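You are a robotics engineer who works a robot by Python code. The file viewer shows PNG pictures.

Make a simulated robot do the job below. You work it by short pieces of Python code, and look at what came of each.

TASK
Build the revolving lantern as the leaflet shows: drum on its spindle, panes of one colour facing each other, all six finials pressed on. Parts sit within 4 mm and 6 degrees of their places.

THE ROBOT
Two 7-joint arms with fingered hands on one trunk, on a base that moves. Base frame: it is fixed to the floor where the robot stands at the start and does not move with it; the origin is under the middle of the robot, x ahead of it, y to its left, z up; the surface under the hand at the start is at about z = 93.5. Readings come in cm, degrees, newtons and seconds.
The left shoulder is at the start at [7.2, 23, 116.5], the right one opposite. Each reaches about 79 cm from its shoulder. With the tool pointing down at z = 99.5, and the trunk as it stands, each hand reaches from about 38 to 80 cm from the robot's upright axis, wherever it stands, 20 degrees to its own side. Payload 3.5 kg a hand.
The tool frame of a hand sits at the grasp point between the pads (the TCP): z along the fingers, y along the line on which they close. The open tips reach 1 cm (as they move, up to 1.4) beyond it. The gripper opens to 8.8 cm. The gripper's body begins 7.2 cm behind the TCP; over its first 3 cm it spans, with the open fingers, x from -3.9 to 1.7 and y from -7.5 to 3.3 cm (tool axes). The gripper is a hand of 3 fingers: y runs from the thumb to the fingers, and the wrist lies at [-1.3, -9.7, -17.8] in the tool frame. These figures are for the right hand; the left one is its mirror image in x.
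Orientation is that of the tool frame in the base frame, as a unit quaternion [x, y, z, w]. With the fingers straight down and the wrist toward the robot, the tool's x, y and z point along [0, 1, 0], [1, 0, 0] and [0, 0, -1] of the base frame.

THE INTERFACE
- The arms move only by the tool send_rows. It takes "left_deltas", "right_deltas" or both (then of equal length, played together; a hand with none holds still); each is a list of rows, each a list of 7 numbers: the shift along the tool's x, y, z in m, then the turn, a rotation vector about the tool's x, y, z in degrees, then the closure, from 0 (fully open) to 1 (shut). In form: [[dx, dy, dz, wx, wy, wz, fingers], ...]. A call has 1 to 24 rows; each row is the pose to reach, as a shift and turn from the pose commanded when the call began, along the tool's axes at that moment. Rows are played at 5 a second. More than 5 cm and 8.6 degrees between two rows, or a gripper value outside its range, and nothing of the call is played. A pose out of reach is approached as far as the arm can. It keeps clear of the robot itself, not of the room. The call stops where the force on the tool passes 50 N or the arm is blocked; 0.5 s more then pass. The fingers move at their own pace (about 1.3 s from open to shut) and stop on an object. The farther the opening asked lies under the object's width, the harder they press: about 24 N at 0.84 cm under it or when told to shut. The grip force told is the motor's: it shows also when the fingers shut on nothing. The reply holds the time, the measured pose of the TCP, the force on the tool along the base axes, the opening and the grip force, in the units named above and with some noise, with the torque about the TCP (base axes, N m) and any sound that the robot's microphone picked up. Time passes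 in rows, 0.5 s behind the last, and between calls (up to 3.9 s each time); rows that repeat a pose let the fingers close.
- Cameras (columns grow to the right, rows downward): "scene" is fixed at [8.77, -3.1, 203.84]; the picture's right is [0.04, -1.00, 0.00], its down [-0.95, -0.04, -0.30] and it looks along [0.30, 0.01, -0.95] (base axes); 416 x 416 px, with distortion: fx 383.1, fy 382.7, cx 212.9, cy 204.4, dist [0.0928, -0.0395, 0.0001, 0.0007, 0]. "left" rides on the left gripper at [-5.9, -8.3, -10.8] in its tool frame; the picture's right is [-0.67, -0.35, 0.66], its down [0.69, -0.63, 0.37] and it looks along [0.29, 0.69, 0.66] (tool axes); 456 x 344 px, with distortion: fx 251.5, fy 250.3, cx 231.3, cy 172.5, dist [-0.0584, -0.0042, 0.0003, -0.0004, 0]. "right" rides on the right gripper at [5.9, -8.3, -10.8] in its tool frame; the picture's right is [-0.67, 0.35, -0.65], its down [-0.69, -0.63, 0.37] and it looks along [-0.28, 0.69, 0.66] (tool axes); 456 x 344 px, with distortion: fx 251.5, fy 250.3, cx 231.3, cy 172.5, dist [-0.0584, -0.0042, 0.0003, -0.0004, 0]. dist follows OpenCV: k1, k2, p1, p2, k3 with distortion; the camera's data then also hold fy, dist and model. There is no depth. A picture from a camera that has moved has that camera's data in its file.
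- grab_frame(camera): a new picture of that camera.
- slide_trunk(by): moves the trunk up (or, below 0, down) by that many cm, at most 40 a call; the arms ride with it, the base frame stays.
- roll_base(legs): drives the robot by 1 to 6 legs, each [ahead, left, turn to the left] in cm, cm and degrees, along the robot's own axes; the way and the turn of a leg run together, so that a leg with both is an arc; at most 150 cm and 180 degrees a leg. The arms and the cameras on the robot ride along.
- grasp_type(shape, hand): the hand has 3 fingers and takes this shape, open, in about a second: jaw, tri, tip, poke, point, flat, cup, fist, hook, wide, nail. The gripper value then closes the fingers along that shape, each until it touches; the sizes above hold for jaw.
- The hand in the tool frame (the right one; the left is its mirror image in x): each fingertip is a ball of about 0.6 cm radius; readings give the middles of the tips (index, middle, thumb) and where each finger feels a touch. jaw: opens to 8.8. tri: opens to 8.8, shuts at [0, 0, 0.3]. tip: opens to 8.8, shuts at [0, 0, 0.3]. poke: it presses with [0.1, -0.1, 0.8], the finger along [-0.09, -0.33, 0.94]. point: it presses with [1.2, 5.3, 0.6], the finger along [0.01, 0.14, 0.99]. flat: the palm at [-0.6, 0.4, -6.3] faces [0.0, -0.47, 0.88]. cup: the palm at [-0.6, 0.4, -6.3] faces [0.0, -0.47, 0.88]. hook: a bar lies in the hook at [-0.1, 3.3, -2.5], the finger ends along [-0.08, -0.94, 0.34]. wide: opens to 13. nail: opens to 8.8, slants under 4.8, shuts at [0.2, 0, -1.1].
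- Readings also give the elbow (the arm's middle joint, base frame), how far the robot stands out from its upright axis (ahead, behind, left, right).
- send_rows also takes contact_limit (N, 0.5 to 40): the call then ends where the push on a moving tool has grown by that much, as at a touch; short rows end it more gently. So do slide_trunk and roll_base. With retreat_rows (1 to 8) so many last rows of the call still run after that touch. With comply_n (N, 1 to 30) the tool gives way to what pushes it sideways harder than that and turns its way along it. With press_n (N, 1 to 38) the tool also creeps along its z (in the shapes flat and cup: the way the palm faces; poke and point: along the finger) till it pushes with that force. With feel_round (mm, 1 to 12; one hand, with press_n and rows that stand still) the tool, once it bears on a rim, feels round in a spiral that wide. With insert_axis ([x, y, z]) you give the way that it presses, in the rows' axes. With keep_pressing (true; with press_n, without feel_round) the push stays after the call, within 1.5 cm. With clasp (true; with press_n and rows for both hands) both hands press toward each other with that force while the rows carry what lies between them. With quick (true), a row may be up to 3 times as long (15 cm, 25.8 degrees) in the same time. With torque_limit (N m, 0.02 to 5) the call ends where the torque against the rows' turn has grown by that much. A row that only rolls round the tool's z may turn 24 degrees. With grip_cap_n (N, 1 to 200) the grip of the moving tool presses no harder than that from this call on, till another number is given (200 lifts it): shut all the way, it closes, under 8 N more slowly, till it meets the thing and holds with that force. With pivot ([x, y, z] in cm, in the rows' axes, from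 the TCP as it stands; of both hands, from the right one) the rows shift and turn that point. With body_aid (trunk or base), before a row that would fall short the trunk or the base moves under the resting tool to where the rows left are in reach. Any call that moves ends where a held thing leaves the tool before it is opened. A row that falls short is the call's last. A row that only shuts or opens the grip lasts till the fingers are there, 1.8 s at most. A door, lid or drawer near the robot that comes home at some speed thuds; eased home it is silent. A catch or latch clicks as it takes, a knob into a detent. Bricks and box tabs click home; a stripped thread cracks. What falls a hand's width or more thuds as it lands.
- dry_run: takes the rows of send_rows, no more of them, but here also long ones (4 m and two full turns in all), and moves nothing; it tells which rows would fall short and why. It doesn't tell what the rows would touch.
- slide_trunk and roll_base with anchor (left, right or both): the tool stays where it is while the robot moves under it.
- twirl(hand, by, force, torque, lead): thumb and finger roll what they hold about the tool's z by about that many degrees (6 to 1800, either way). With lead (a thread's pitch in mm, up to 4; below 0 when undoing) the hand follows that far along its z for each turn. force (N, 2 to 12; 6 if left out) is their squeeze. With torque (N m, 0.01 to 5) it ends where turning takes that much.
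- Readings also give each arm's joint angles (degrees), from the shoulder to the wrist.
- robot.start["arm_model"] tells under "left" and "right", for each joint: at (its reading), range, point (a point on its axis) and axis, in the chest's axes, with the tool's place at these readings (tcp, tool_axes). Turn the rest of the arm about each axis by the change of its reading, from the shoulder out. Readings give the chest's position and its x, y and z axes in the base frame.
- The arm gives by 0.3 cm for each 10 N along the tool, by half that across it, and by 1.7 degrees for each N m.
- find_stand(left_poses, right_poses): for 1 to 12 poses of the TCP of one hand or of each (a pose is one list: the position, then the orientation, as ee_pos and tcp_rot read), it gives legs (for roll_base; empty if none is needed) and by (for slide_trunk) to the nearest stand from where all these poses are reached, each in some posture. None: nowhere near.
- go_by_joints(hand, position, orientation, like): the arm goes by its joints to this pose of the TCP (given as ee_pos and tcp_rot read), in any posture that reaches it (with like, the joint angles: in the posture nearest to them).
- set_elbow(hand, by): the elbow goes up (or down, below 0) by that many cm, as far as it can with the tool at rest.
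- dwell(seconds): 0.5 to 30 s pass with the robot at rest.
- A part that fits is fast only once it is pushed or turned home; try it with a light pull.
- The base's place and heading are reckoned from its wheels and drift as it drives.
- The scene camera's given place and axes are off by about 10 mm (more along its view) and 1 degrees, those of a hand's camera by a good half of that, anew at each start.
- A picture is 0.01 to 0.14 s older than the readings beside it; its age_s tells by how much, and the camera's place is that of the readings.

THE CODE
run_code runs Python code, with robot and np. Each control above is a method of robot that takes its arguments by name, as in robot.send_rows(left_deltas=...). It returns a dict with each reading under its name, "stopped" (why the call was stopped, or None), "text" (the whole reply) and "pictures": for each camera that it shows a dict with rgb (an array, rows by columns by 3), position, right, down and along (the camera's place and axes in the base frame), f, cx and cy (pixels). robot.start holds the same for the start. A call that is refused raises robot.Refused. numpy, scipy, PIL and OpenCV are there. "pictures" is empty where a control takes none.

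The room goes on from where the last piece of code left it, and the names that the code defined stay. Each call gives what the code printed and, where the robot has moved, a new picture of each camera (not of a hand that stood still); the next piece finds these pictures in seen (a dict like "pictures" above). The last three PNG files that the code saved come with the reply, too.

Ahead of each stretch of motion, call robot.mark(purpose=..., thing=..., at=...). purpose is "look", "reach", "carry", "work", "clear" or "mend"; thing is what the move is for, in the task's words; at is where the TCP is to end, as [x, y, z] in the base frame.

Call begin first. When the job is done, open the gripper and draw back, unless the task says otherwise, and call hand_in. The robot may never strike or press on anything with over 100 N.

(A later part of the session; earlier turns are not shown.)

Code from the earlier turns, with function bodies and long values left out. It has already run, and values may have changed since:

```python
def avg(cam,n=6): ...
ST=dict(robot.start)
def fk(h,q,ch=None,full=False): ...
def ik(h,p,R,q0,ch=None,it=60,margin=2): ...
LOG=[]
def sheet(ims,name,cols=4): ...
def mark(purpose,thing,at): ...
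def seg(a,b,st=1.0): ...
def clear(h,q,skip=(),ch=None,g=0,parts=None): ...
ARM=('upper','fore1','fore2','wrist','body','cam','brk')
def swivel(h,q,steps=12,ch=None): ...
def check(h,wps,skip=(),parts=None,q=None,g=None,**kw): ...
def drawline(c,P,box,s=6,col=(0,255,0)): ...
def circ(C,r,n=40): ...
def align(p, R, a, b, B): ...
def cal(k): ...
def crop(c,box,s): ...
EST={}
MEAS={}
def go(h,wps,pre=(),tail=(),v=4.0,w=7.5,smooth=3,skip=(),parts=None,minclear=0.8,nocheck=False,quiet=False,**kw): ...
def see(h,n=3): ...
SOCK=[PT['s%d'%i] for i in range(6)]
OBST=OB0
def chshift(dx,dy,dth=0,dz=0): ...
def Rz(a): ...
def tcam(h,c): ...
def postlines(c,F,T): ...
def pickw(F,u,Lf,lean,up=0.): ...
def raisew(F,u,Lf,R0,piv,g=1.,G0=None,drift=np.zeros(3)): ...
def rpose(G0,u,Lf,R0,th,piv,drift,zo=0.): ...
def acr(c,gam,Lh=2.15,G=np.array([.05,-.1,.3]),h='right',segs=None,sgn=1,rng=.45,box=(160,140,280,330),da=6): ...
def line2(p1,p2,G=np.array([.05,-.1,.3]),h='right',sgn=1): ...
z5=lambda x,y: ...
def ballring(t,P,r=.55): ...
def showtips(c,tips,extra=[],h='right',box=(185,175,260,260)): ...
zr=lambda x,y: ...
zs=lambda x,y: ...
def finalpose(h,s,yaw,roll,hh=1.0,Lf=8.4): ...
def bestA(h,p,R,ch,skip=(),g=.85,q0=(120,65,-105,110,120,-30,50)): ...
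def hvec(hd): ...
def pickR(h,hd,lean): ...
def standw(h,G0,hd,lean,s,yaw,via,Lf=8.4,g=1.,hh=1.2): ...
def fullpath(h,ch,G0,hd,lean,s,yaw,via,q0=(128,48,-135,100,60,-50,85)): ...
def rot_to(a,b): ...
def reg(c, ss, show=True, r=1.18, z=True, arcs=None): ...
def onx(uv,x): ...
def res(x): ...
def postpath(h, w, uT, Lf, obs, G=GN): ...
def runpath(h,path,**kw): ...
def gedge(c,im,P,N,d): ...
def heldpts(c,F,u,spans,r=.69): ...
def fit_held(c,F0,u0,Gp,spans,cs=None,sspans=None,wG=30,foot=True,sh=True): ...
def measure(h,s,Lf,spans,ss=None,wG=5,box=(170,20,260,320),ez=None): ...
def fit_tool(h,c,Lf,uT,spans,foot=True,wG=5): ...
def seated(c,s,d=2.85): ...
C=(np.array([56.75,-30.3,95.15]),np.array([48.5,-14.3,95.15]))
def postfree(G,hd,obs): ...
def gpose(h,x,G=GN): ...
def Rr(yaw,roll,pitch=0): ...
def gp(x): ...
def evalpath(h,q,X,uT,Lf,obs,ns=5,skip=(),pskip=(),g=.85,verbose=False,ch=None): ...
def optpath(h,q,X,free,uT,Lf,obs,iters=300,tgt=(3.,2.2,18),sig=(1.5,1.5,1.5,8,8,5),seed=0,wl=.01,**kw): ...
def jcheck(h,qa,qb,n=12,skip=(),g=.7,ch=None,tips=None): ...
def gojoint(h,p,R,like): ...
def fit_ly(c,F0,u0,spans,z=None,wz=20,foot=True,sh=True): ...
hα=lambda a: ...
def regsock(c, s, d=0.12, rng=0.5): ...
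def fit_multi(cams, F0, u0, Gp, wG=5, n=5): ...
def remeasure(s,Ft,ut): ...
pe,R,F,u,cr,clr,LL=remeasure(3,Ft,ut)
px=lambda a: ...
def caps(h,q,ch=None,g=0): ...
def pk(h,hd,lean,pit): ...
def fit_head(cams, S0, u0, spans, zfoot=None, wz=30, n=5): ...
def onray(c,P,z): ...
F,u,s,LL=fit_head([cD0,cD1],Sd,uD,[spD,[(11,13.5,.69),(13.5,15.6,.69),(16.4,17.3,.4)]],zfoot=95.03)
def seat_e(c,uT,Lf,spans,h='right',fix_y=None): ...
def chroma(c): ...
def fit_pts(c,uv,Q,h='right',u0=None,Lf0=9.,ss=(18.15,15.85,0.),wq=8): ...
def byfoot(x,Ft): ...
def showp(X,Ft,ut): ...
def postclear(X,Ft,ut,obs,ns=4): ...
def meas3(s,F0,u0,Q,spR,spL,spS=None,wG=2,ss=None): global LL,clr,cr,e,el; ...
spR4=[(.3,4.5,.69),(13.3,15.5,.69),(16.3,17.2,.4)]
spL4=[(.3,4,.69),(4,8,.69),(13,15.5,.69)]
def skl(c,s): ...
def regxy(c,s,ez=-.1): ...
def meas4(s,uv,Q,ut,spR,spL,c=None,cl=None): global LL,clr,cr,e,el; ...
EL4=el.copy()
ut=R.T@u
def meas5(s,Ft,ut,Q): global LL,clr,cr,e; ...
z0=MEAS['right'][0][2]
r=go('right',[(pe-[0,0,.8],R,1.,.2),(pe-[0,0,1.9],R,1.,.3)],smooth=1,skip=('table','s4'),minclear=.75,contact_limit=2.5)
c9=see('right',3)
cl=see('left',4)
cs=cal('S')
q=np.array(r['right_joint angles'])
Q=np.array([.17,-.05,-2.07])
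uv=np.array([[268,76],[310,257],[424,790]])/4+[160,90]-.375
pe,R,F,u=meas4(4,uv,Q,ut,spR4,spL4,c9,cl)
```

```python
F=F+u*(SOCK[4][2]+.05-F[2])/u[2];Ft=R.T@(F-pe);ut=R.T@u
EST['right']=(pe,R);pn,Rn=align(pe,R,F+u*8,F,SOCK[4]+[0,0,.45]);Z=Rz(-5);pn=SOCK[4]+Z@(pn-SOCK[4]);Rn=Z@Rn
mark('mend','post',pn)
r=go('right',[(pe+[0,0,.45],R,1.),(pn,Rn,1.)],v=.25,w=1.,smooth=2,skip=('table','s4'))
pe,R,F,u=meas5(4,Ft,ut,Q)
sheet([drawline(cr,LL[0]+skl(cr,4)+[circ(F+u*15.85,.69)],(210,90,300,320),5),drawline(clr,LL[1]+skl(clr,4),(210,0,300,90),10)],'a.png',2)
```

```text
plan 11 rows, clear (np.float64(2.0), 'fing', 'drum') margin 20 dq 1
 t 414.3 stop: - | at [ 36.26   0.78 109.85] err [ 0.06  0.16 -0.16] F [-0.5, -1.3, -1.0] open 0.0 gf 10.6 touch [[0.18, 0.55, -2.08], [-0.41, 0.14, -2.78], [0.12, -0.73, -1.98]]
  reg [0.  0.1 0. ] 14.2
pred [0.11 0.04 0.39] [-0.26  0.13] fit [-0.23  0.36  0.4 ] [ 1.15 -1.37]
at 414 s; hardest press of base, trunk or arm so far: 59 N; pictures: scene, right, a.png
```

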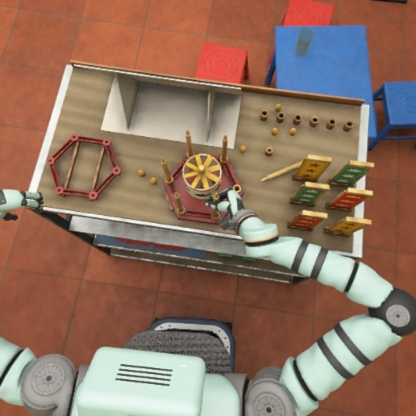

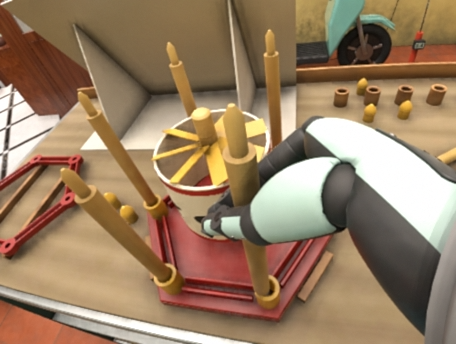

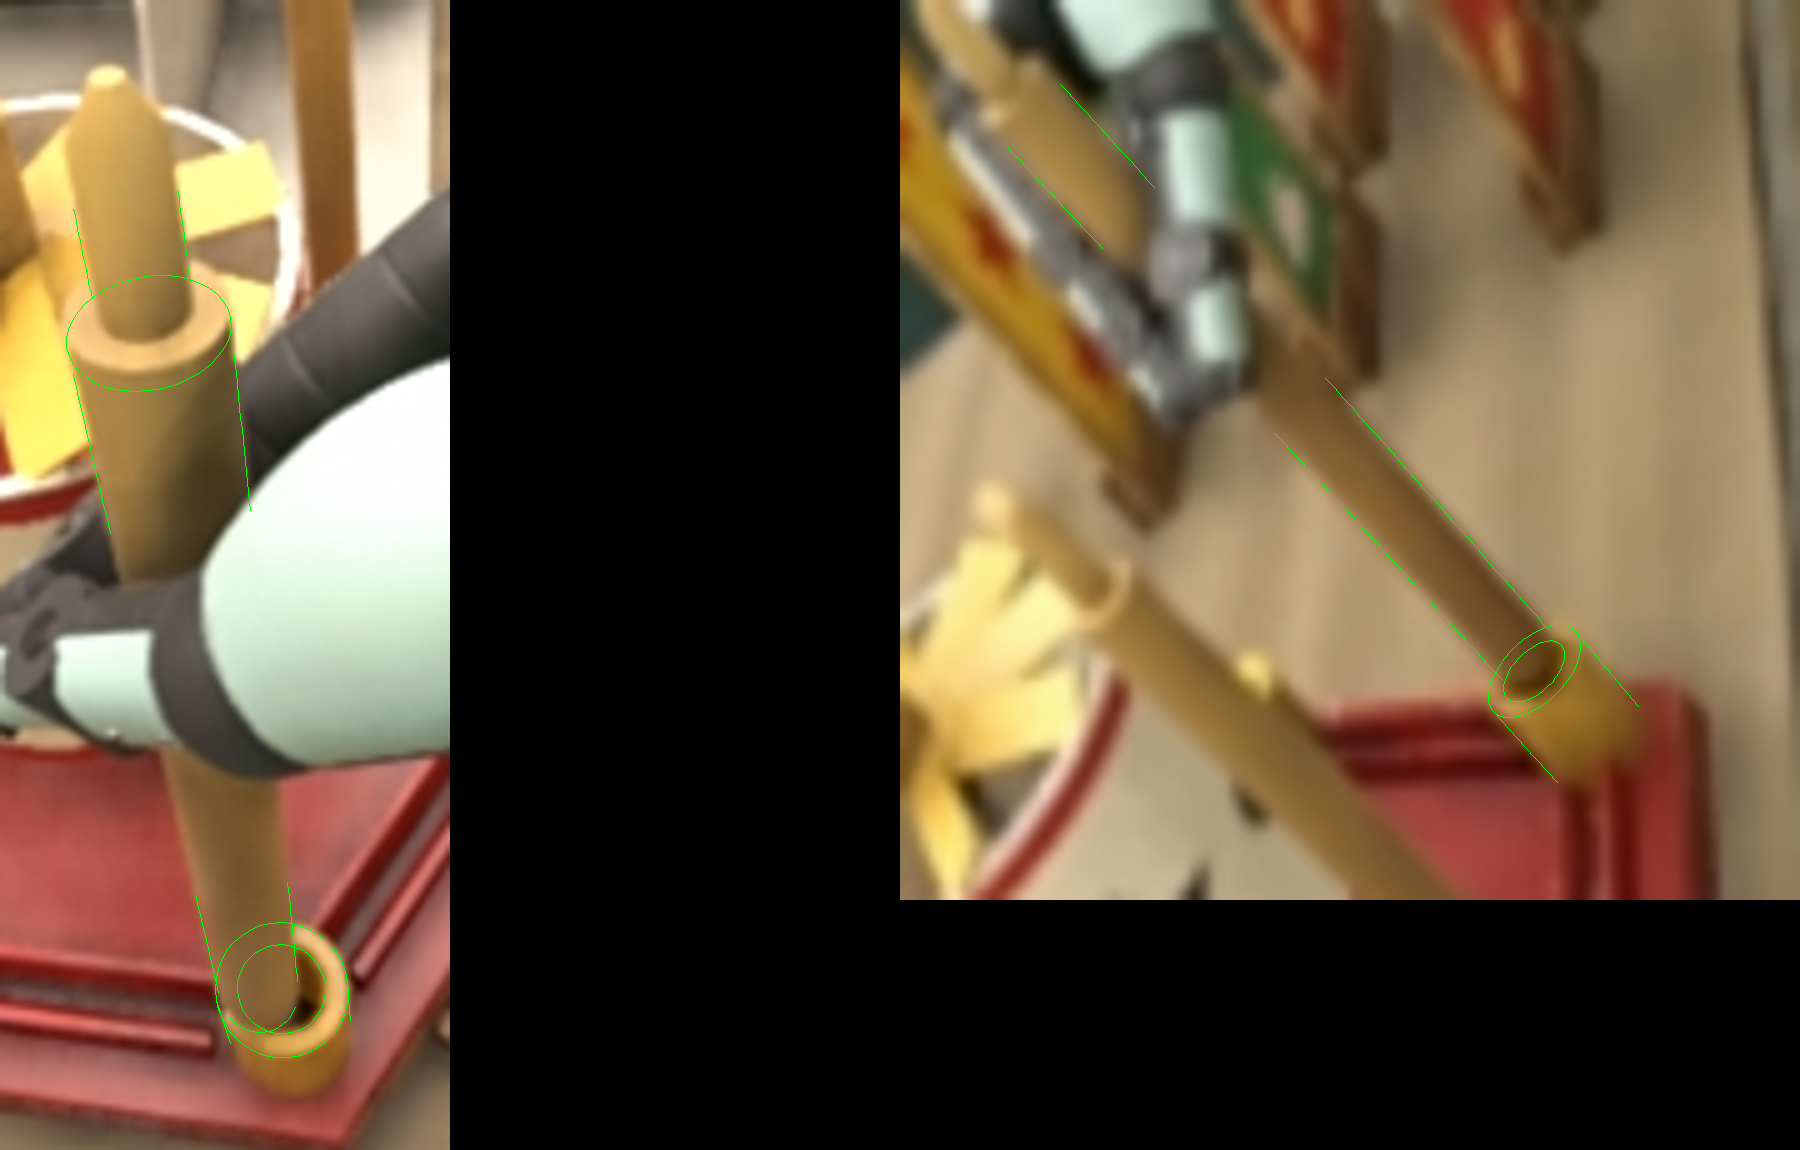

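```python
F=F+u*.1;Ft=R.T@(F-pe);ut=R.T@u
EST['right']=(pe,R);pn,Rn=align(pe,R,F+u*8,F,SOCK[4]+[0,0,.3])
r=go('right',[(pn,Rn,1.)],v=.15,w=.5,smooth=2,nocheck=True)
pe,R,F,u=meas5(4,Ft,ut,Q)
sheet([drawline(cr,LL[0]+skl(cr,4),(235,255,295,320),12),drawline(clr,LL[1]+skl(clr,4),(245,40,295,90),15)],'a.png',2)
```

```text
t 415.4 stop: - | at [ 36.23   0.83 109.74] err [-0.04  0.25  0.02] F [-0.2, -0.2, -1.2] open 0.0 gf 10.7 touch [[0.25, 0.63, -2.08], [-0.4, 0.22, -2.78], [0.15, -0.64, -2.09]]
  reg [0.1  0.18 0.  ] 13.6
pred [-0.18  0.14  0.4 ] [ 0.22 -0.36] fit [-0.22  0.1   0.24] [ 0.91 -0.32]
at 415 s; hardest press of base, trunk or arm so far: 59 N; pictures: scene, a.png
```

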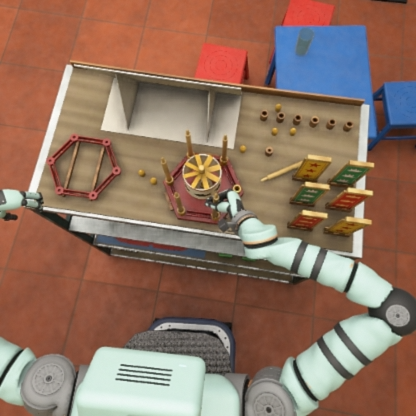

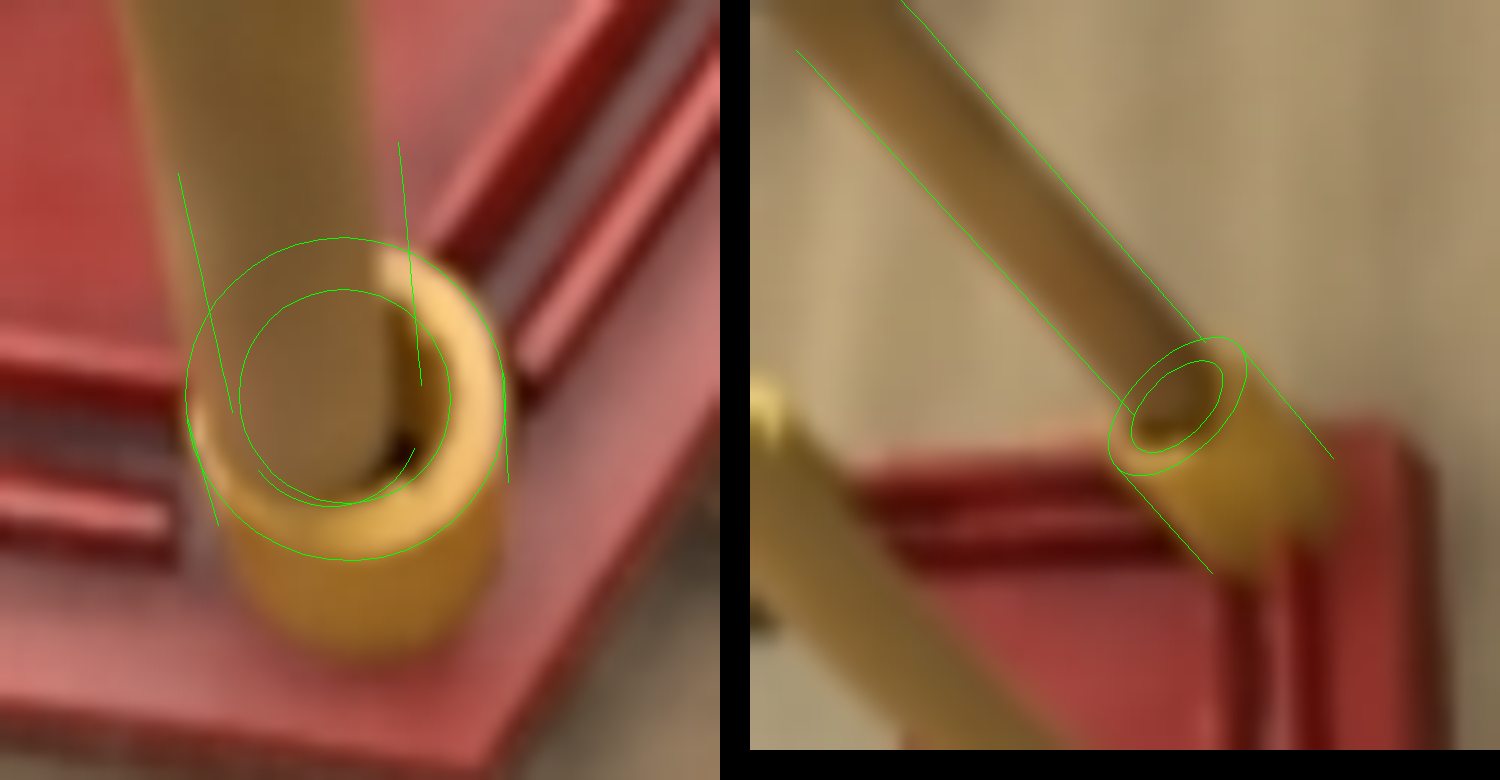

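```python
p,R=EST['right']
r=go('right',[(p+[.16,-.32,0],R,1.)],v=.2,smooth=1,nocheck=True)
pe,R,F,u=meas5(4,Ft,ut,Q)
sheet([drawline(cr,skl(cr,4),(235,255,295,320),12),drawline(clr,LL[1]+skl(clr,4),(245,40,295,90),15)],'a.png',2)
```

```text
t 416.1 stop: - | at [ 36.32   0.51 109.78] err [-0.1   0.16  0.06] F [0.1, -0.5, 0.3] open 0.0 gf 9.5 touch [[0.28, 0.59, -2.09], [-0.44, 0.21, -2.73], [0.07, -0.56, -2.14]]
  reg [-0.09  0.21  0.01] 16.0
pred [ 0.06 -0.18  0.44] [ 0.39 -0.53] fit [-0.11  0.04  0.  ] [ 1.59 -1.42]
at 416 s; hardest press of base, trunk or arm so far: 59 N; pictures: scene, right, a.png
```

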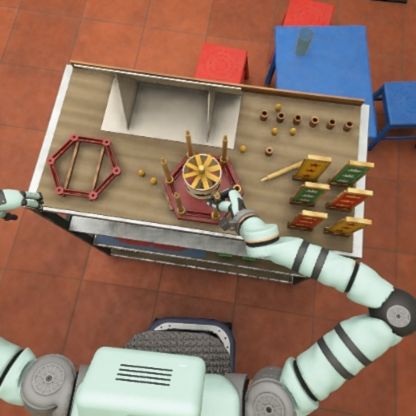

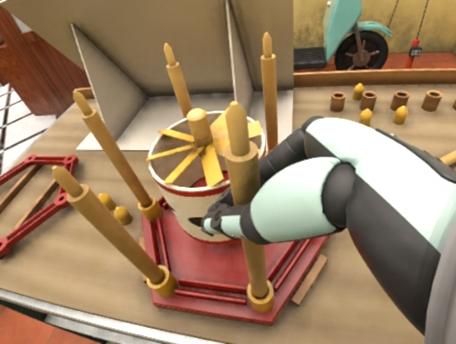

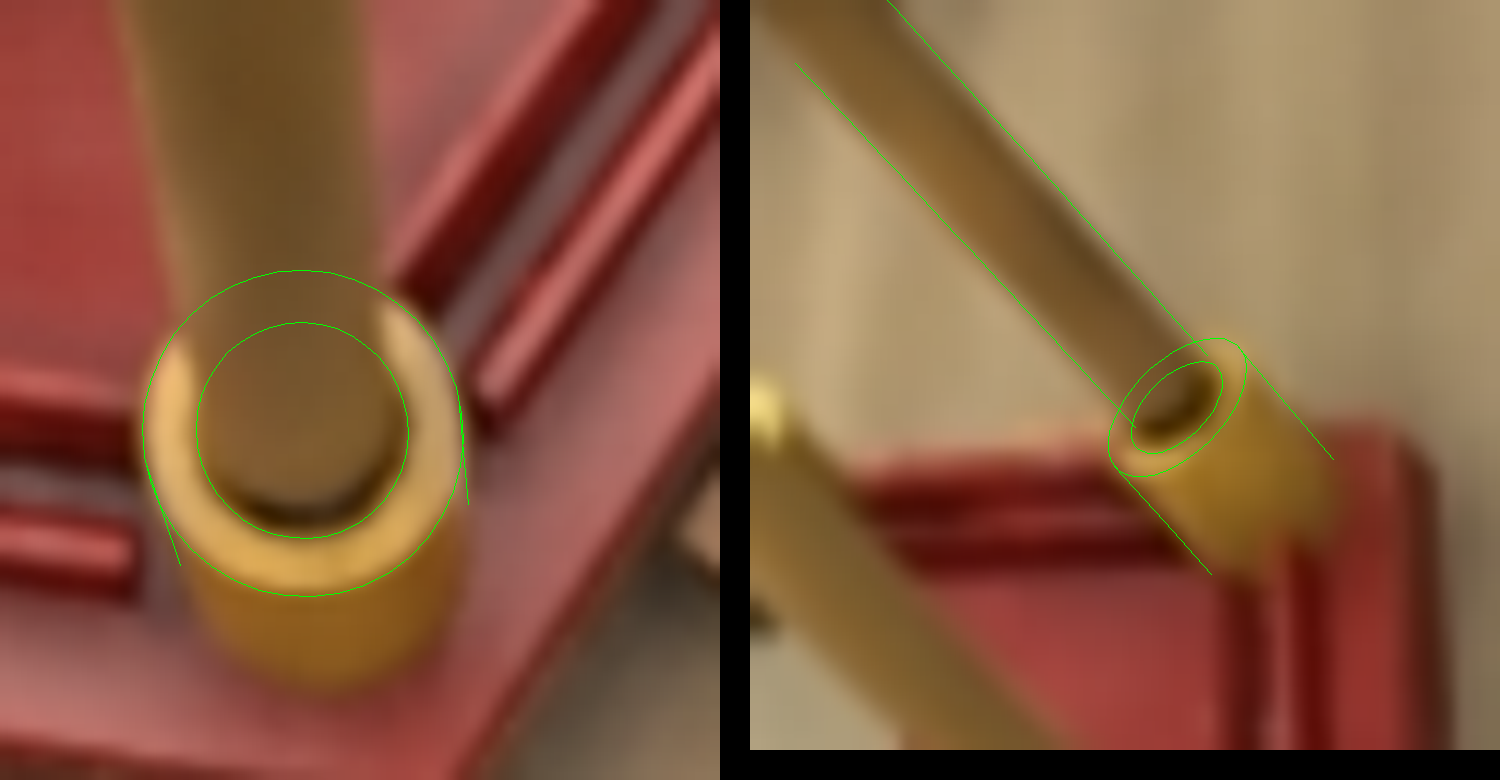

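```python
p,R=EST['right'];z0=MEAS['right'][0][2]
mark('work','post',p-[0,0,2.2])
r=go('right',[(p+[.04,-.02,-.9],R,1.,.25),(p+[-.12,.13,-2.2],R,1.,.3)],smooth=1,skip=('table','s4'),minclear=.7,contact_limit=3)
c9=see('right',3);cl=see('left',4);print('went',z0-MEAS['right'][0][2])
sheet([crop(c9,(160,90,290,320),4),crop(cl,(200,0,300,90),7)],'a.png',2)
q=np.array(r['right_joint angles']);print([clear('right',q,('table','s4'),g=g) for g in(1,.75,.66)])
```

```text
plan 8 rows, clear (np.float64(1.0), 'fing', 'drum') margin 19 dq 1
 t 418.1 stop: - | at [ 36.25   0.61 107.59] err [-0.01  0.07  0.05] F [0.6, 0.5, -1.6] open 0.0 gf 9.7 touch [[0.25, 0.62, -2.08], [-0.38, 0.22, -2.85], [0.17, -0.57, -2.08]]
went 2.1889795778179035
[(np.float64(1.3), 'fing', 'drum'), (np.float64(1.3), 'fing', 'drum'), (np.float64(1.3), 'fing2', 'drum')]
at 418 s; hardest press of base, trunk or arm so far: 59 N; pictures: scene, right, a.png
```

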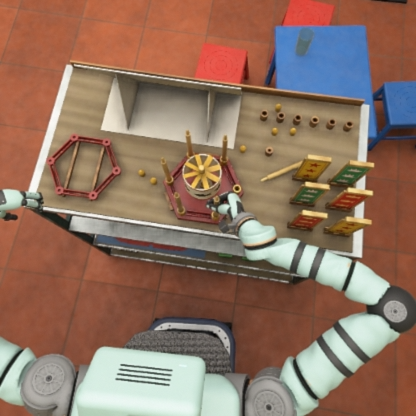

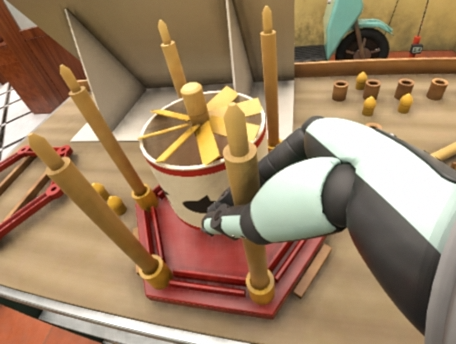

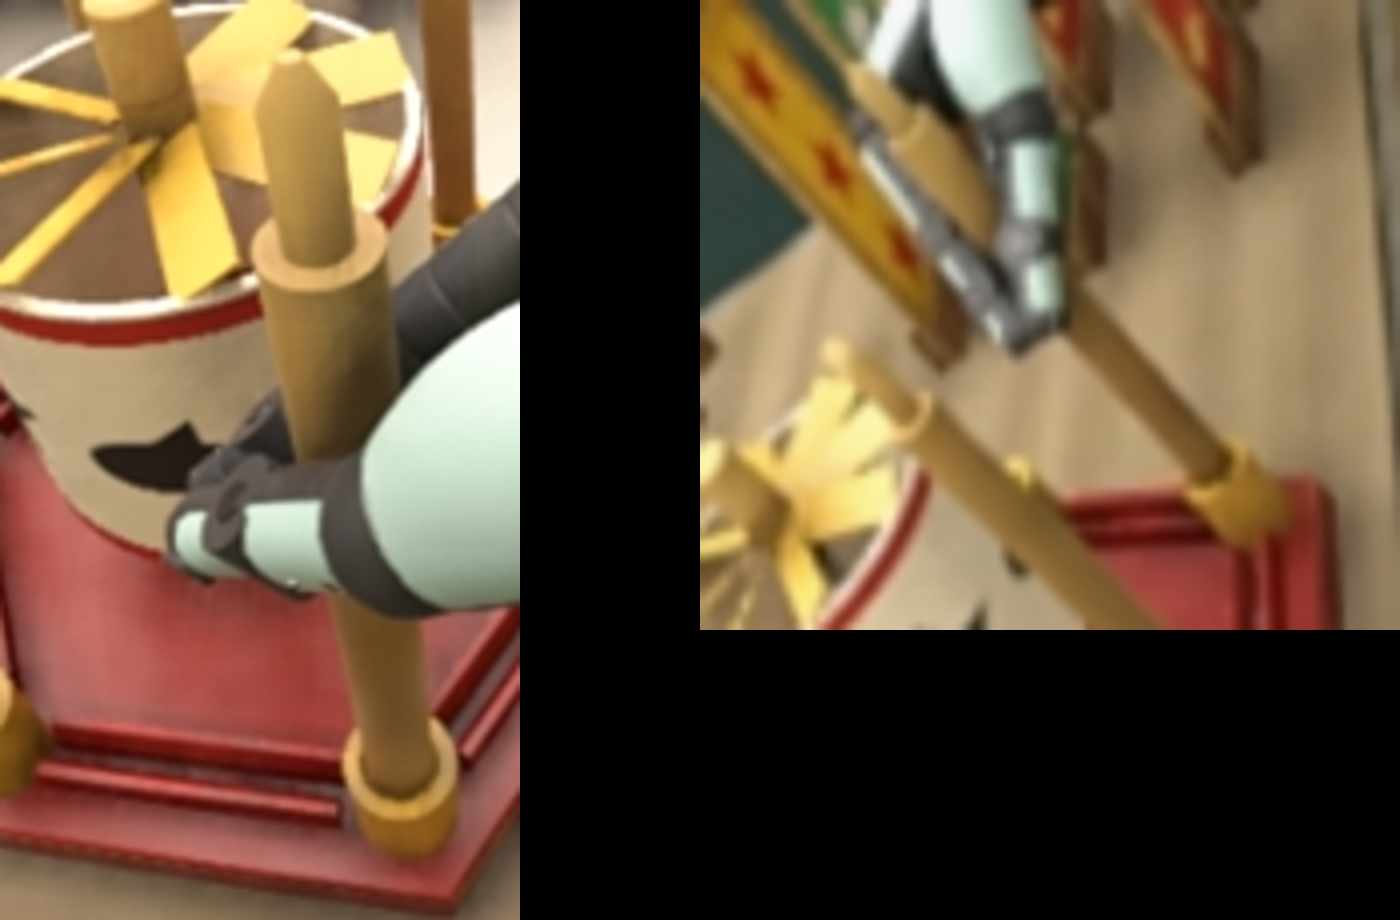

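```python
p,R=EST['right'];mark('clear','post',p)
r=go('right',[(p,R,.88)],tail=(.78,.7,.7,.7),smooth=1,nocheck=True)
cl=see('left',6);cl['position']=cl['position']-EL4;cs=cal('S');cs['rgb']=avg('scene',6)['rgb']
OBST['q4']=seg(SOCK[4],SOCK[4]+[0,0,15.5])
sheet([drawline(cl,sum([seated(cl,k,2.6) for k in range(5)],[]),(150,0,295,150),6),drawline(cs,postlines(cs,*C),(230,115,330,215),9)],'a.png',2)
uC=(C[1]-C[0])/np.linalg.norm(C[1]-C[0]);hC=np.degrees(np.arctan2(uC[1],uC[0]));print(hC)
q=np.array(r['right_joint angles'])
for Lf in(9.5,10.3,11):
  for lean in(25,35,45):
    p_,R_=gp([*(C[0]+uC*Lf),hC-90,-lean,0]);q1,e_=ik('right',p_,R_,np.array([115,55,-115,85,100,-45,30.]))
    print(Lf,lean,[(int(a[2]),)+tuple(clear('right',a,('table',),g=.72,parts=ARM)[:3]) for a in swivel('right',q1,3)[::2]],clear('right',q1,('table',),g=.72,parts=('thumb','thumb2','fing','fing2')))
```

```text
t 425.9 stop: - | at [ 36.27   0.54 107.56] err [ 0.01 -0.02 -0.  ] F [-0.5, -1.9, 1.3] open 2.26 gf 0.0 touch [None, [-0.44, 0.32, -2.12], None]
117.27676338311367
9.5 25 [(-144, np.float64(-2.2), 'wrist', 'G1'), (-127, np.float64(-2.2), 'wrist', 'G1'), (-109, np.float64(-2.7), 'fore2', 'R1'), (-91, np.float64(-3.7), 'fore2', 'R1')] (np.float64(0.5), 'thumb', 'Y1')
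9.5 35 [(-145, np.float64(-1.3), 'fore2', 'R1'), (-130, np.float64(-2.3), 'fore2', 'R1'), (-113, np.float64(-3.5), 'fore2', 'R1'), (-95, np.float64(-4.2), 'fore2', 'R1')] (np.float64(0.9), 'thumb2', 'Y1')
9.5 45 [(-144, np.float64(0.0), 'fore2', 'R1'), (-132, np.float64(-1.0), 'fore2', 'R1'), (-115, np.float64(-1.9), 'fore2', 'R1'), (-97, np.float64(-2.3), 'fore2', 'R1')] (np.float64(0.9), 'fing', 'hs')
10.3 25 [(-144, np.float64(-1.5), 'wrist', 'G1'), (-127, np.float64(-2.2), 'fore2', 'R1'), (-109, np.float64(-2.9), 'fore2', 'R1'), (-91, np.float64(-3.7), 'fore2', 'R1')] (np.float64(1.0), 'fing', 'hs')
10.3 35 [(-145, np.float64(-0.8), 'fore2', 'R1'), (-130, np.float64(-1.8), 'fore2', 'R1'), (-113, np.float64(-2.9), 'fore2', 'R1'), (-95, np.float64(-3.6), 'fore2', 'R1')] (np.float64(1.0), 'fing', 'hs')
10.3 45 [(-144, np.float64(0.7), 'fore2', 'R1'), (-132, np.float64(-0.3), 'fore2', 'R1'), (-115, np.float64(-1.3), 'fore2', 'R1'), (-98, np.float64(-1.7), 'fore2', 'R1')] (np.float64(1.0), 'fing', 'hs')
11 25 [(-145, np.float64(-1.2), 'fore2', 'R1'), (-128, np.float64(-2.1), 'fore2', 'R1'), (-110, np.float64(-3.0), 'fore2', 'R1'), (-92, np.float64(-3.7), 'fore2', 'R1')] (np.float64(1.1), 'fing', 'hs')
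11 35 [(-145, np.float64(-0.3), 'fore2', 'R1'), (-131, np.float64(-1.3), 'fore2', 'R1'), (-113, np.float64(-2.4), 'fore2', 'R1'), (-95, np.float64(-3.1), 'fore2', 'R1')] (np.float64(1.1), 'fing', 'hs')
11 45 [(-144, np.float64(1.3), 'fore2', 'R1'), (-133, np.float64(0.3), 'fore2', 'R1'), (-116, np.float64(-0.8), 'fore2', 'R1'), (-98, np.float64(-1.2), 'fore2', 'R1')] (np.float64(1.1), 'fing', 'hs')
at 426 s; hardest press of base, trunk or arm so far: 59 N; pictures: scene, right, a.png
```

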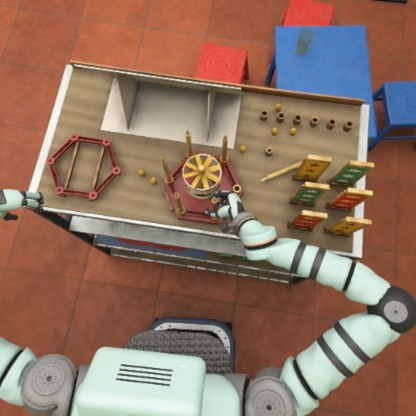

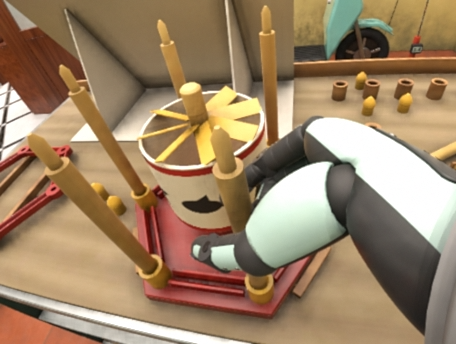

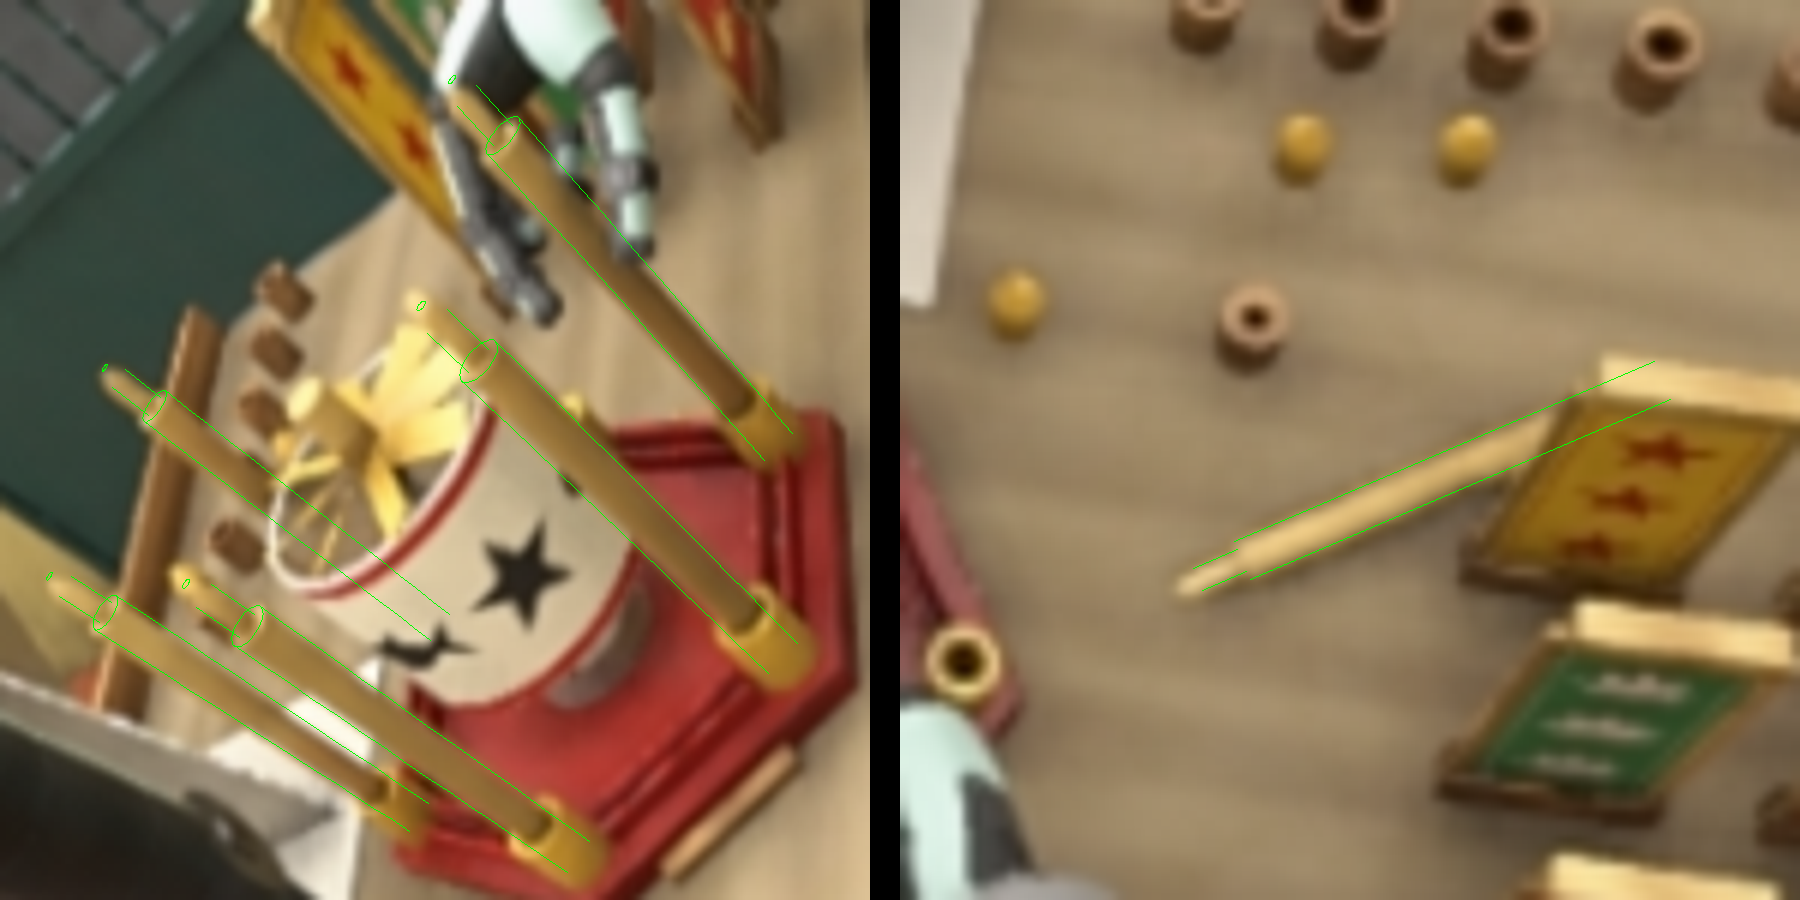

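```python
for dz in(12,20):
 ch=chshift(0,0,0,dz)
 for Lf in(10.,10.8):
  for lean in(35,45,52):
    p_,R_=gp([*(C[0]+uC*Lf),hC-90,-lean,-3]);q1,e_=ik('right',p_,R_,np.array([100,55,-115,75,100,-45,30.]),ch)
    print(dz,Lf,lean,round(e_,2),q1.round(),[(int(a[2]),float(clear('right',a,('table',),ch,g=.72,parts=ARM)[0]),clear('right',a,('table',),ch,g=.72,parts=ARM)[1]) for a in swivel('right',q1,3,ch)[::2]])
for dy in(8,):
 ch=chshift(0,dy,0,0)
 for Lf in(10.,):
  for lean in(35,45,52):
    p_,R_=gp([*(C[0]+uC*Lf),hC-90,-lean,-3]);q1,e_=ik('right',p_,R_,np.array([100,55,-115,75,100,-45,30.]),ch)
    print('dy',dy,Lf,lean,round(e_,2),q1.round(),[(int(a[2]),float(clear('right',a,('table',),ch,g=.72,parts=ARM)[0]),clear('right',a,('table',),ch,g=.72,parts=ARM)[1]) for a in swivel('right',q1,3,ch)[::2]])
print([(l['time'],l['chest position'],l['trunk travel left (down, up)']) for l in LOG[::25]])
```

```text
12 10.0 35 0.01 [  97.   49. -119.   75.   54.  -40.   59.] [(-142, 0.4, 'fore2'), (-127, -0.6, 'fore2'), (-110, -1.7, 'fore2'), (-92, -2.9, 'fore2')]
12 10.0 45 0.01 [  97.   46. -121.   77.   46.  -51.   69.] [(-145, 1.5, 'fore2'), (-129, 0.2, 'fore2'), (-112, -1.1, 'fore2'), (-94, -1.9, 'fore2')]
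12 10.0 52 0.0 [  97.   44. -123.   78.   43.  -58.   74.] [(-144, 2.3, 'fore2'), (-131, 1.0, 'fore2'), (-114, -0.3, 'fore2'), (-96, -0.8, 'fore2')]
12 10.8 35 0.01 [  97.   49. -119.   76.   54.  -41.   61.] [(-143, 0.8, 'fore2'), (-127, -0.2, 'fore2'), (-110, -1.3, 'fore2'), (-92, -2.5, 'fore2')]
12 10.8 45 0.01 [  97.   46. -121.   78.   46.  -52.   70.] [(-145, 2.1, 'fore2'), (-129, 0.8, 'fore2'), (-112, -0.5, 'fore2'), (-94, -1.3, 'fore2')]
12 10.8 52 0.0 [  97.   43. -123.   79.   44.  -59.   75.] [(-144, 3.0, 'fore2'), (-131, 1.7, 'fore2'), (-114, 0.3, 'fore2'), (-96, -0.3, 'fore2')]
20 10.0 35 0.0 [  86.   42. -116.   63.   45.  -36.   63.] [(-140, 0.6, 'wrist'), (-125, -0.2, 'fore2'), (-107, -1.2, 'fore2'), (-89, -2.1, 'fore2')]
20 10.0 45 0.0 [  86.   39. -119.   64.   38.  -47.   73.] [(-144, 1.8, 'fore2'), (-127, 0.7, 'fore2'), (-109, -0.4, 'fore2'), (-91, -1.1, 'fore2')]
20 10.0 52 0.01 [  85.   36. -121.   64.   36.  -54.   77.] [(-145, 2.7, 'fore2'), (-129, 1.6, 'fore2'), (-112, 0.4, 'fore2'), (-93, -0.1, 'fore2')]
20 10.8 35 0.0 [  86.   42. -117.   65.   44.  -37.   65.] [(-140, 1.1, 'fore2'), (-125, 0.2, 'fore2'), (-107, -0.8, 'fore2'), (-89, -1.7, 'fore2')]
20 10.8 45 0.0 [  86.   39. -119.   66.   38.  -48.   74.] [(-144, 2.4, 'fore2'), (-127, 1.3, 'fore2'), (-110, 0.1, 'fore2'), (-92, -0.6, 'fore2')]
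20 10.8 52 0.01 [  86.   36. -121.   65.   36.  -56.   78.] [(-144, 3.4, 'fore2'), (-130, 2.2, 'fore2'), (-112, 1.0, 'fore2'), (-94, 0.5, 'fore2')]
dy 8 10.0 35 0.0 [ 108.   66. -118.   80.   75.  -38.   31.] [(-144, -0.1, 'fore2'), (-127, -1.1, 'fore2'), (-108, -2.0, 'fore2'), (-90, -2.5, 'fore2')]
dy 8 10.0 45 0.0 [ 109.   64. -121.   84.   57.  -44.   47.] [(-145, 1.4, 'fore2'), (-130, 0.4, 'fore2'), (-112, -0.3, 'fore2'), (-94, -0.6, 'fore2')]
dy 8 10.0 52 0.0 [ 109.   62. -123.   87.   49.  -50.   55.] [(-144, 2.4, 'fore2'), (-131, 1.6, 'fore2'), (-114, 0.9, 'fore2'), (-95, 0.6, 'fore2')]
[(3.5, [1.9, -0.1, 113.73], [-21.4, 24.0]), (86.6, [1.86, -0.02, 113.89], [-21.6, 23.8]), (167.6, [1.92, 0.16, 114.1], [-21.8, 23.7]), (221.5, [1.98, -0.03, 113.73], [-21.6, 23.8]), (272.0, [1.83, -0.0, 113.95], [-21.7, 23.8]), (331.4, [-13.24, 8.37, 113.7], [-21.5, 24.0]), (399.4, [-13.22, 8.32, 113.68], [-21.2, 24.2])]
at 426 s; hardest press of base, trunk or arm so far: 59 N; pictures: none, as the robot has not moved
```

```python
GC=C[0]+uC*13.6;xC=[*GC,hC-90,-50,0];pC,RC=gp(xC);q1,e_=ik('right',pC,RC,np.array([118,55,-125,90,50,-45,55.]))
for a in swivel('right',q1,3): print(a.round(),clear('right',a,('table',),g=.72,parts=ARM),clear('right',a,('table',),g=.72))
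q1=min(swivel('right',q1,3),key=lambda a:abs(a[2]+126));uTC=RC.T@uC;obs=dict(OBST)
print('slid');o,L,_=evalpath('right',q1,[xC,[*(GC+uC*5),hC-90,-50,0]],uTC,13.6,obs,ns=2,skip=('table',),g=.8,verbose=True)
XC=[xC,[50.2,-17.7,98,27,-47,0],[47.5,-15,103,20,-22,0],[44.5,-11.5,107.3,3,12,0],[43.8,-8.5,108.7,-14,35,0],[44.06,-7.01,108.7,-18,40,0],[44.06,-7.01,104.6,-18,40,0]]
o,L,qe=evalpath('right',q1,XC,uTC,8.6,obs,ns=3,skip=('table','s5'),pskip=('s5',),g=.85,verbose=True);print(L)
```

```text
[ 126.   41. -145.   93.   55.  -51.   85.] (np.float64(2.9), 'body', 's5') (np.float64(2.9), 'fing', 'hs')
[ 123.   44. -140.   93.   55.  -54.   81.] (np.float64(2.9), 'body', 's5') (np.float64(2.9), 'fing', 'hs')
[ 119.   48. -132.   94.   55.  -59.   77.] (np.float64(2.9), 'body', 's5') (np.float64(2.9), 'fing', 'hs')
[ 114.   51. -124.   94.   55.  -63.   72.] (np.float64(2.2), 'fore2', 'R1') (np.float64(2.2), 'fore2', 'R1')
[ 109.   54. -116.   94.   55.  -68.   68.] (np.float64(1.7), 'fore2', 'R1') (np.float64(1.7), 'fore2', 'R1')
[ 103.   56. -107.   94.   54.  -71.   64.] (np.float64(1.3), 'fore2', 'R1') (np.float64(1.3), 'fore2', 'R1')
[ 97.  57. -98.  94.  53. -75.  60.] (np.float64(1.1), 'fore2', 'R1') (np.float64(1.1), 'fore2', 'R1')
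slid
[ 49.4 -16.   95.2  27.3 -50.    0. ] (np.float64(1.0), 'body', 's5') post 0.5 mg 23 e 0.00 dq 1.2 [ 115.   50. -124.   96.   57.  -68.   75.]
[ 48.2 -13.8  95.2  27.3 -50.    0. ] (np.float64(-0.4), 'body', 's5') post 0.5 mg 24 e 0.00 dq 1.1 [ 116.   47. -123.   98.   60.  -72.   78.]
[ 50.4 -18.   96.1  27.2 -49.    0. ] (np.float64(2.5), 'fore2', 'R1') post 1.0 mg 23 e 0.00 dq 1.3 [ 115.   52. -124.   94.   57.  -63.   71.]
[ 50.3 -17.9  97.   27.1 -48.    0. ] (np.float64(2.8), 'fore2', 'R1') post 1.3 mg 23 e 0.00 dq 1.4 [ 117.   53. -124.   95.   59.  -62.   69.]
[ 50.2 -17.7  98.   27.  -47.    0. ] (np.float64(3.2), 'fore2', 'R1') post 2.1 mg 23 e 0.00 dq 1.4 [ 118.   54. -124.   95.   61.  -61.   68.]
[ 49.3 -16.8  99.7  24.7 -38.7   0. ] (np.float64(4.2), 'fore2', 'R1') post 1.8 mg 25 e 0.00 dq 2.5 [ 121.   56. -122.   95.   71.  -58.   63.]
[ 48.4 -15.9 101.3  22.3 -30.3   0. ] (np.float64(5.4), 'fore2', 'R1') post 1.2 mg 26 e 0.00 dq 2.6 [ 123.   58. -121.   94.   81.  -55.   59.]
[ 47.5 -15.  103.   20.  -22.    0. ] (np.float64(5.5), 'cam', 'q4') post 1.0 mg 28 e 0.00 dq 2.5 [ 125.   61. -119.   94.   91.  -53.   55.]
[ 46.5 -13.8 104.4  14.3 -10.7   0. ] (np.float64(5.1), 'cam', 'q4') post 3.1 mg 30 e 0.00 dq 1.8 [ 126.   63. -117.   92.  101.  -53.   55.]
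[ 45.5 -12.7 105.9   8.7   0.7   0. ] (np.float64(5.4), 'body', 'G1') post 4.6 mg 32 e 0.00 dq 1.2 [ 126.   66. -115.   93.  108.  -51.   58.]
[ 44.5 -11.5 107.3   3.   12.    0. ] (np.float64(5.3), 'body', 'G1') post 5.1 mg 33 e 0.00 dq 1.0 [ 126.   70. -114.   96.  112.  -48.   64.]
[ 44.3 -10.5 107.8  -2.7  19.7   0. ] (np.float64(5.3), 'wrist', 'R1') post 5.1 mg 32 e 0.01 dq 2.0 [ 127.   71. -115.   98.  110.  -43.   73.]
[ 44.   -9.5 108.2  -8.3  27.3   0. ] (np.float64(4.8), 'wrist', 'R1') post 3.9 mg 30 e 0.01 dq 2.7 [ 128.   73. -117.  102.  104.  -38.   84.]
[ 43.8  -8.5 108.7 -14.   35.    0. ] (np.float64(4.5), 'wrist', 'R1') post 3.5 mg 28 e 0.00 dq 4.0 [ 129.   74. -119.  106.   92.  -32.  102.]
[ 43.9  -8.  108.7 -15.3  36.7   0. ] (np.float64(4.6), 'wrist', 'R1') post 3.4 mg 28 e 0.00 dq 5.8 [ 129.   74. -119.  107.   88.  -32.  107.]
[ 44.   -7.5 108.7 -16.7  38.3   0. ] (np.float64(4.7), 'thumb2', 'drum') post 3.5 mg 28 e 0.00 dq 6.2 [ 129.   73. -119.  107.   83.  -31.  113.]
[ 44.1  -7.  108.7 -18.   40.    0. ] (np.float64(4.1), 'thumb2', 'drum') post 3.7 mg 29 e 0.00 dq 6.4 [ 128.   73. -118.  108.   79.  -32.  120.]
[ 44.1  -7.  107.3 -18.   40.    0. ] (np.float64(4.2), 'wrist', 'R1') post 2.5 mg 29 e 0.00 dq 2.3 [ 126.   73. -118.  109.   74.  -31.  123.]
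[ 44.1  -7.  106.  -18.   40.    0. ] (np.float64(3.6), 'wrist', 'R1') post 1.4 mg 30 e 0.00 dq 2.2 [ 124.   73. -117.  109.   70.  -31.  126.]
[ 44.1  -7.  104.6 -18.   40.    0. ] (np.float64(3.2), 'wrist', 'R1') post 0.9 mg 31 e 0.00 dq 2.2 [ 121.   72. -116.  109.   66.  -31.  129.]
55.008798045257656
at 426 s; hardest press of base, trunk or arm so far: 59 N; pictures: none, as the robot has not moved
```

```python
p,R=EST['right'];q=np.array(ST['right_joint angles']);dz=R[:,2].copy();dz[2]=0;dz/=np.linalg.norm(dz)
pb=p-dz*5.5+[0,0,1.];qb,cl_,_=check('right',[(pb,R,.7)],skip=('table','q4'))
xC=[*(C[0]+uC*13.6),hC-90,-45,0];pC,RC=gp(xC);q1,e_=ik('right',pC,RC,np.array([119,48,-131,92,58,-55,72.]));print(q1.round(),clear('right',q1,('table',),g=.72))
ph=pC+[0,0,4];qh,e_=ik('right',ph,RC,q1)
jcheck('right',qb,qh,n=10)
```

```text
check right rows 4 ikerr 0.02 margin 17 dq 5 clear (np.float64(2.0), 'fing2', 'drum') q [107.  87. -93. 127.  74. -36. 129.] elbow [  7. -40. 125.]
[ 119.   50. -131.   93.   57.  -54.   73.] (np.float64(2.2), 'fore2', 'R1')
0.0 [ 35.4  -4.9 108.6] (np.float64(3.2), 'thumb2', 'q4') 
0.1 [ 36.9  -5.3 106.4] (np.float64(3.1), 'thumb2', 'q4') 
0.2 [ 38.4  -6.  104.3] (np.float64(3.7), 'thumb2', 'q4') 
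0.3 [ 39.8  -6.9 102.4] (np.float64(2.8), 'fing2', 's5') 
0.4 [ 41.2  -8.  100.7] (np.float64(1.0), 'fing2', 's5') 
0.5 [42.6 -9.4 99.3] (np.float64(0.3), 'fing2', 's5') 
0.6 [ 44.1 -10.9  98.2] (np.float64(2.2), 'fing2', 's5') 
0.7 [ 45.6 -12.6  97.7] (np.float64(3.5), 'fore2', 'R1') 
0.8 [ 47.2 -14.4  97.6] (np.float64(3.4), 'fore2', 'R1') 
0.9 [ 48.9 -16.2  98.2] (np.float64(3.4), 'fore2', 'R1') 
1.0 [ 50.6 -18.   99.4] (np.float64(3.6), 'fore2', 'R1')
at 426 s; hardest press of base, trunk or arm so far: 59 N; pictures: none, as the robot has not moved
```

```python
pm,Rm=gp([42,-12,107.5,8,8,0]);qm,cl_,_=check('right',[(pb,R,.7),(pm,Rm,.7)],skip=('table','q4'))
mins=min((clear('right',qm+(qh-qm)*t,g=.7) for t in np.linspace(0,1,15)),key=lambda x:x[0]);print(mins,min(fk('right',qm+(qh-qm)*t)[0][2] for t in np.linspace(0,1,15)))
assert mins[0]>2.3
mark('reach','post',pC)
r=go('right',[(pb,R,.7,1.6),(pm,Rm,.7)],v=3.,skip=('table','q4'),minclear=1.2)
q=np.array(r['right_joint angles']);mins=min((clear('right',q+(qh-q)*t,g=.7) for t in np.linspace(0,1,15)),key=lambda x:x[0]);print(mins);assert mins[0]>2
r=gojoint('right',ph,RC,qh)
c=see('right',4);cC0=c
sheet([drawline(c,postlines(c,*C),(0,0,456,344),3)],'a.png',1)
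```

```text
check right rows 11 ikerr 0.01 margin 18 dq 12 clear (np.float64(2.2), 'fing2', 'drum') q [117.  75. -98. 101. 107. -59.  64.] elbow [ 11. -36. 128.]
(np.float64(3.6), 'fore2', 'R1') 99.39789194559644
plan 13 rows, clear (np.float64(1.4), 'fing', 'drum') margin 18 dq 12
 t 428.9 stop: - | at [ 42.15 -12.07 107.58] err [-0.02  0.   -0.21] F [0.2, 0.5, -0.5] open 2.26 gf 0.0 touch None
(np.float64(3.7), 'fore2', 'R1')
 t 430.2 None at [ 50.57 -18.02  99.39] ang 0.3 q [ 123.   54. -128.   95.   63.  -56.   66.] elbow [17.27, -26.77, 128.5] hardest 59 N
at 430 s; hardest press of base, trunk or arm so far: 59 N; pictures: scene, right, a.png
```

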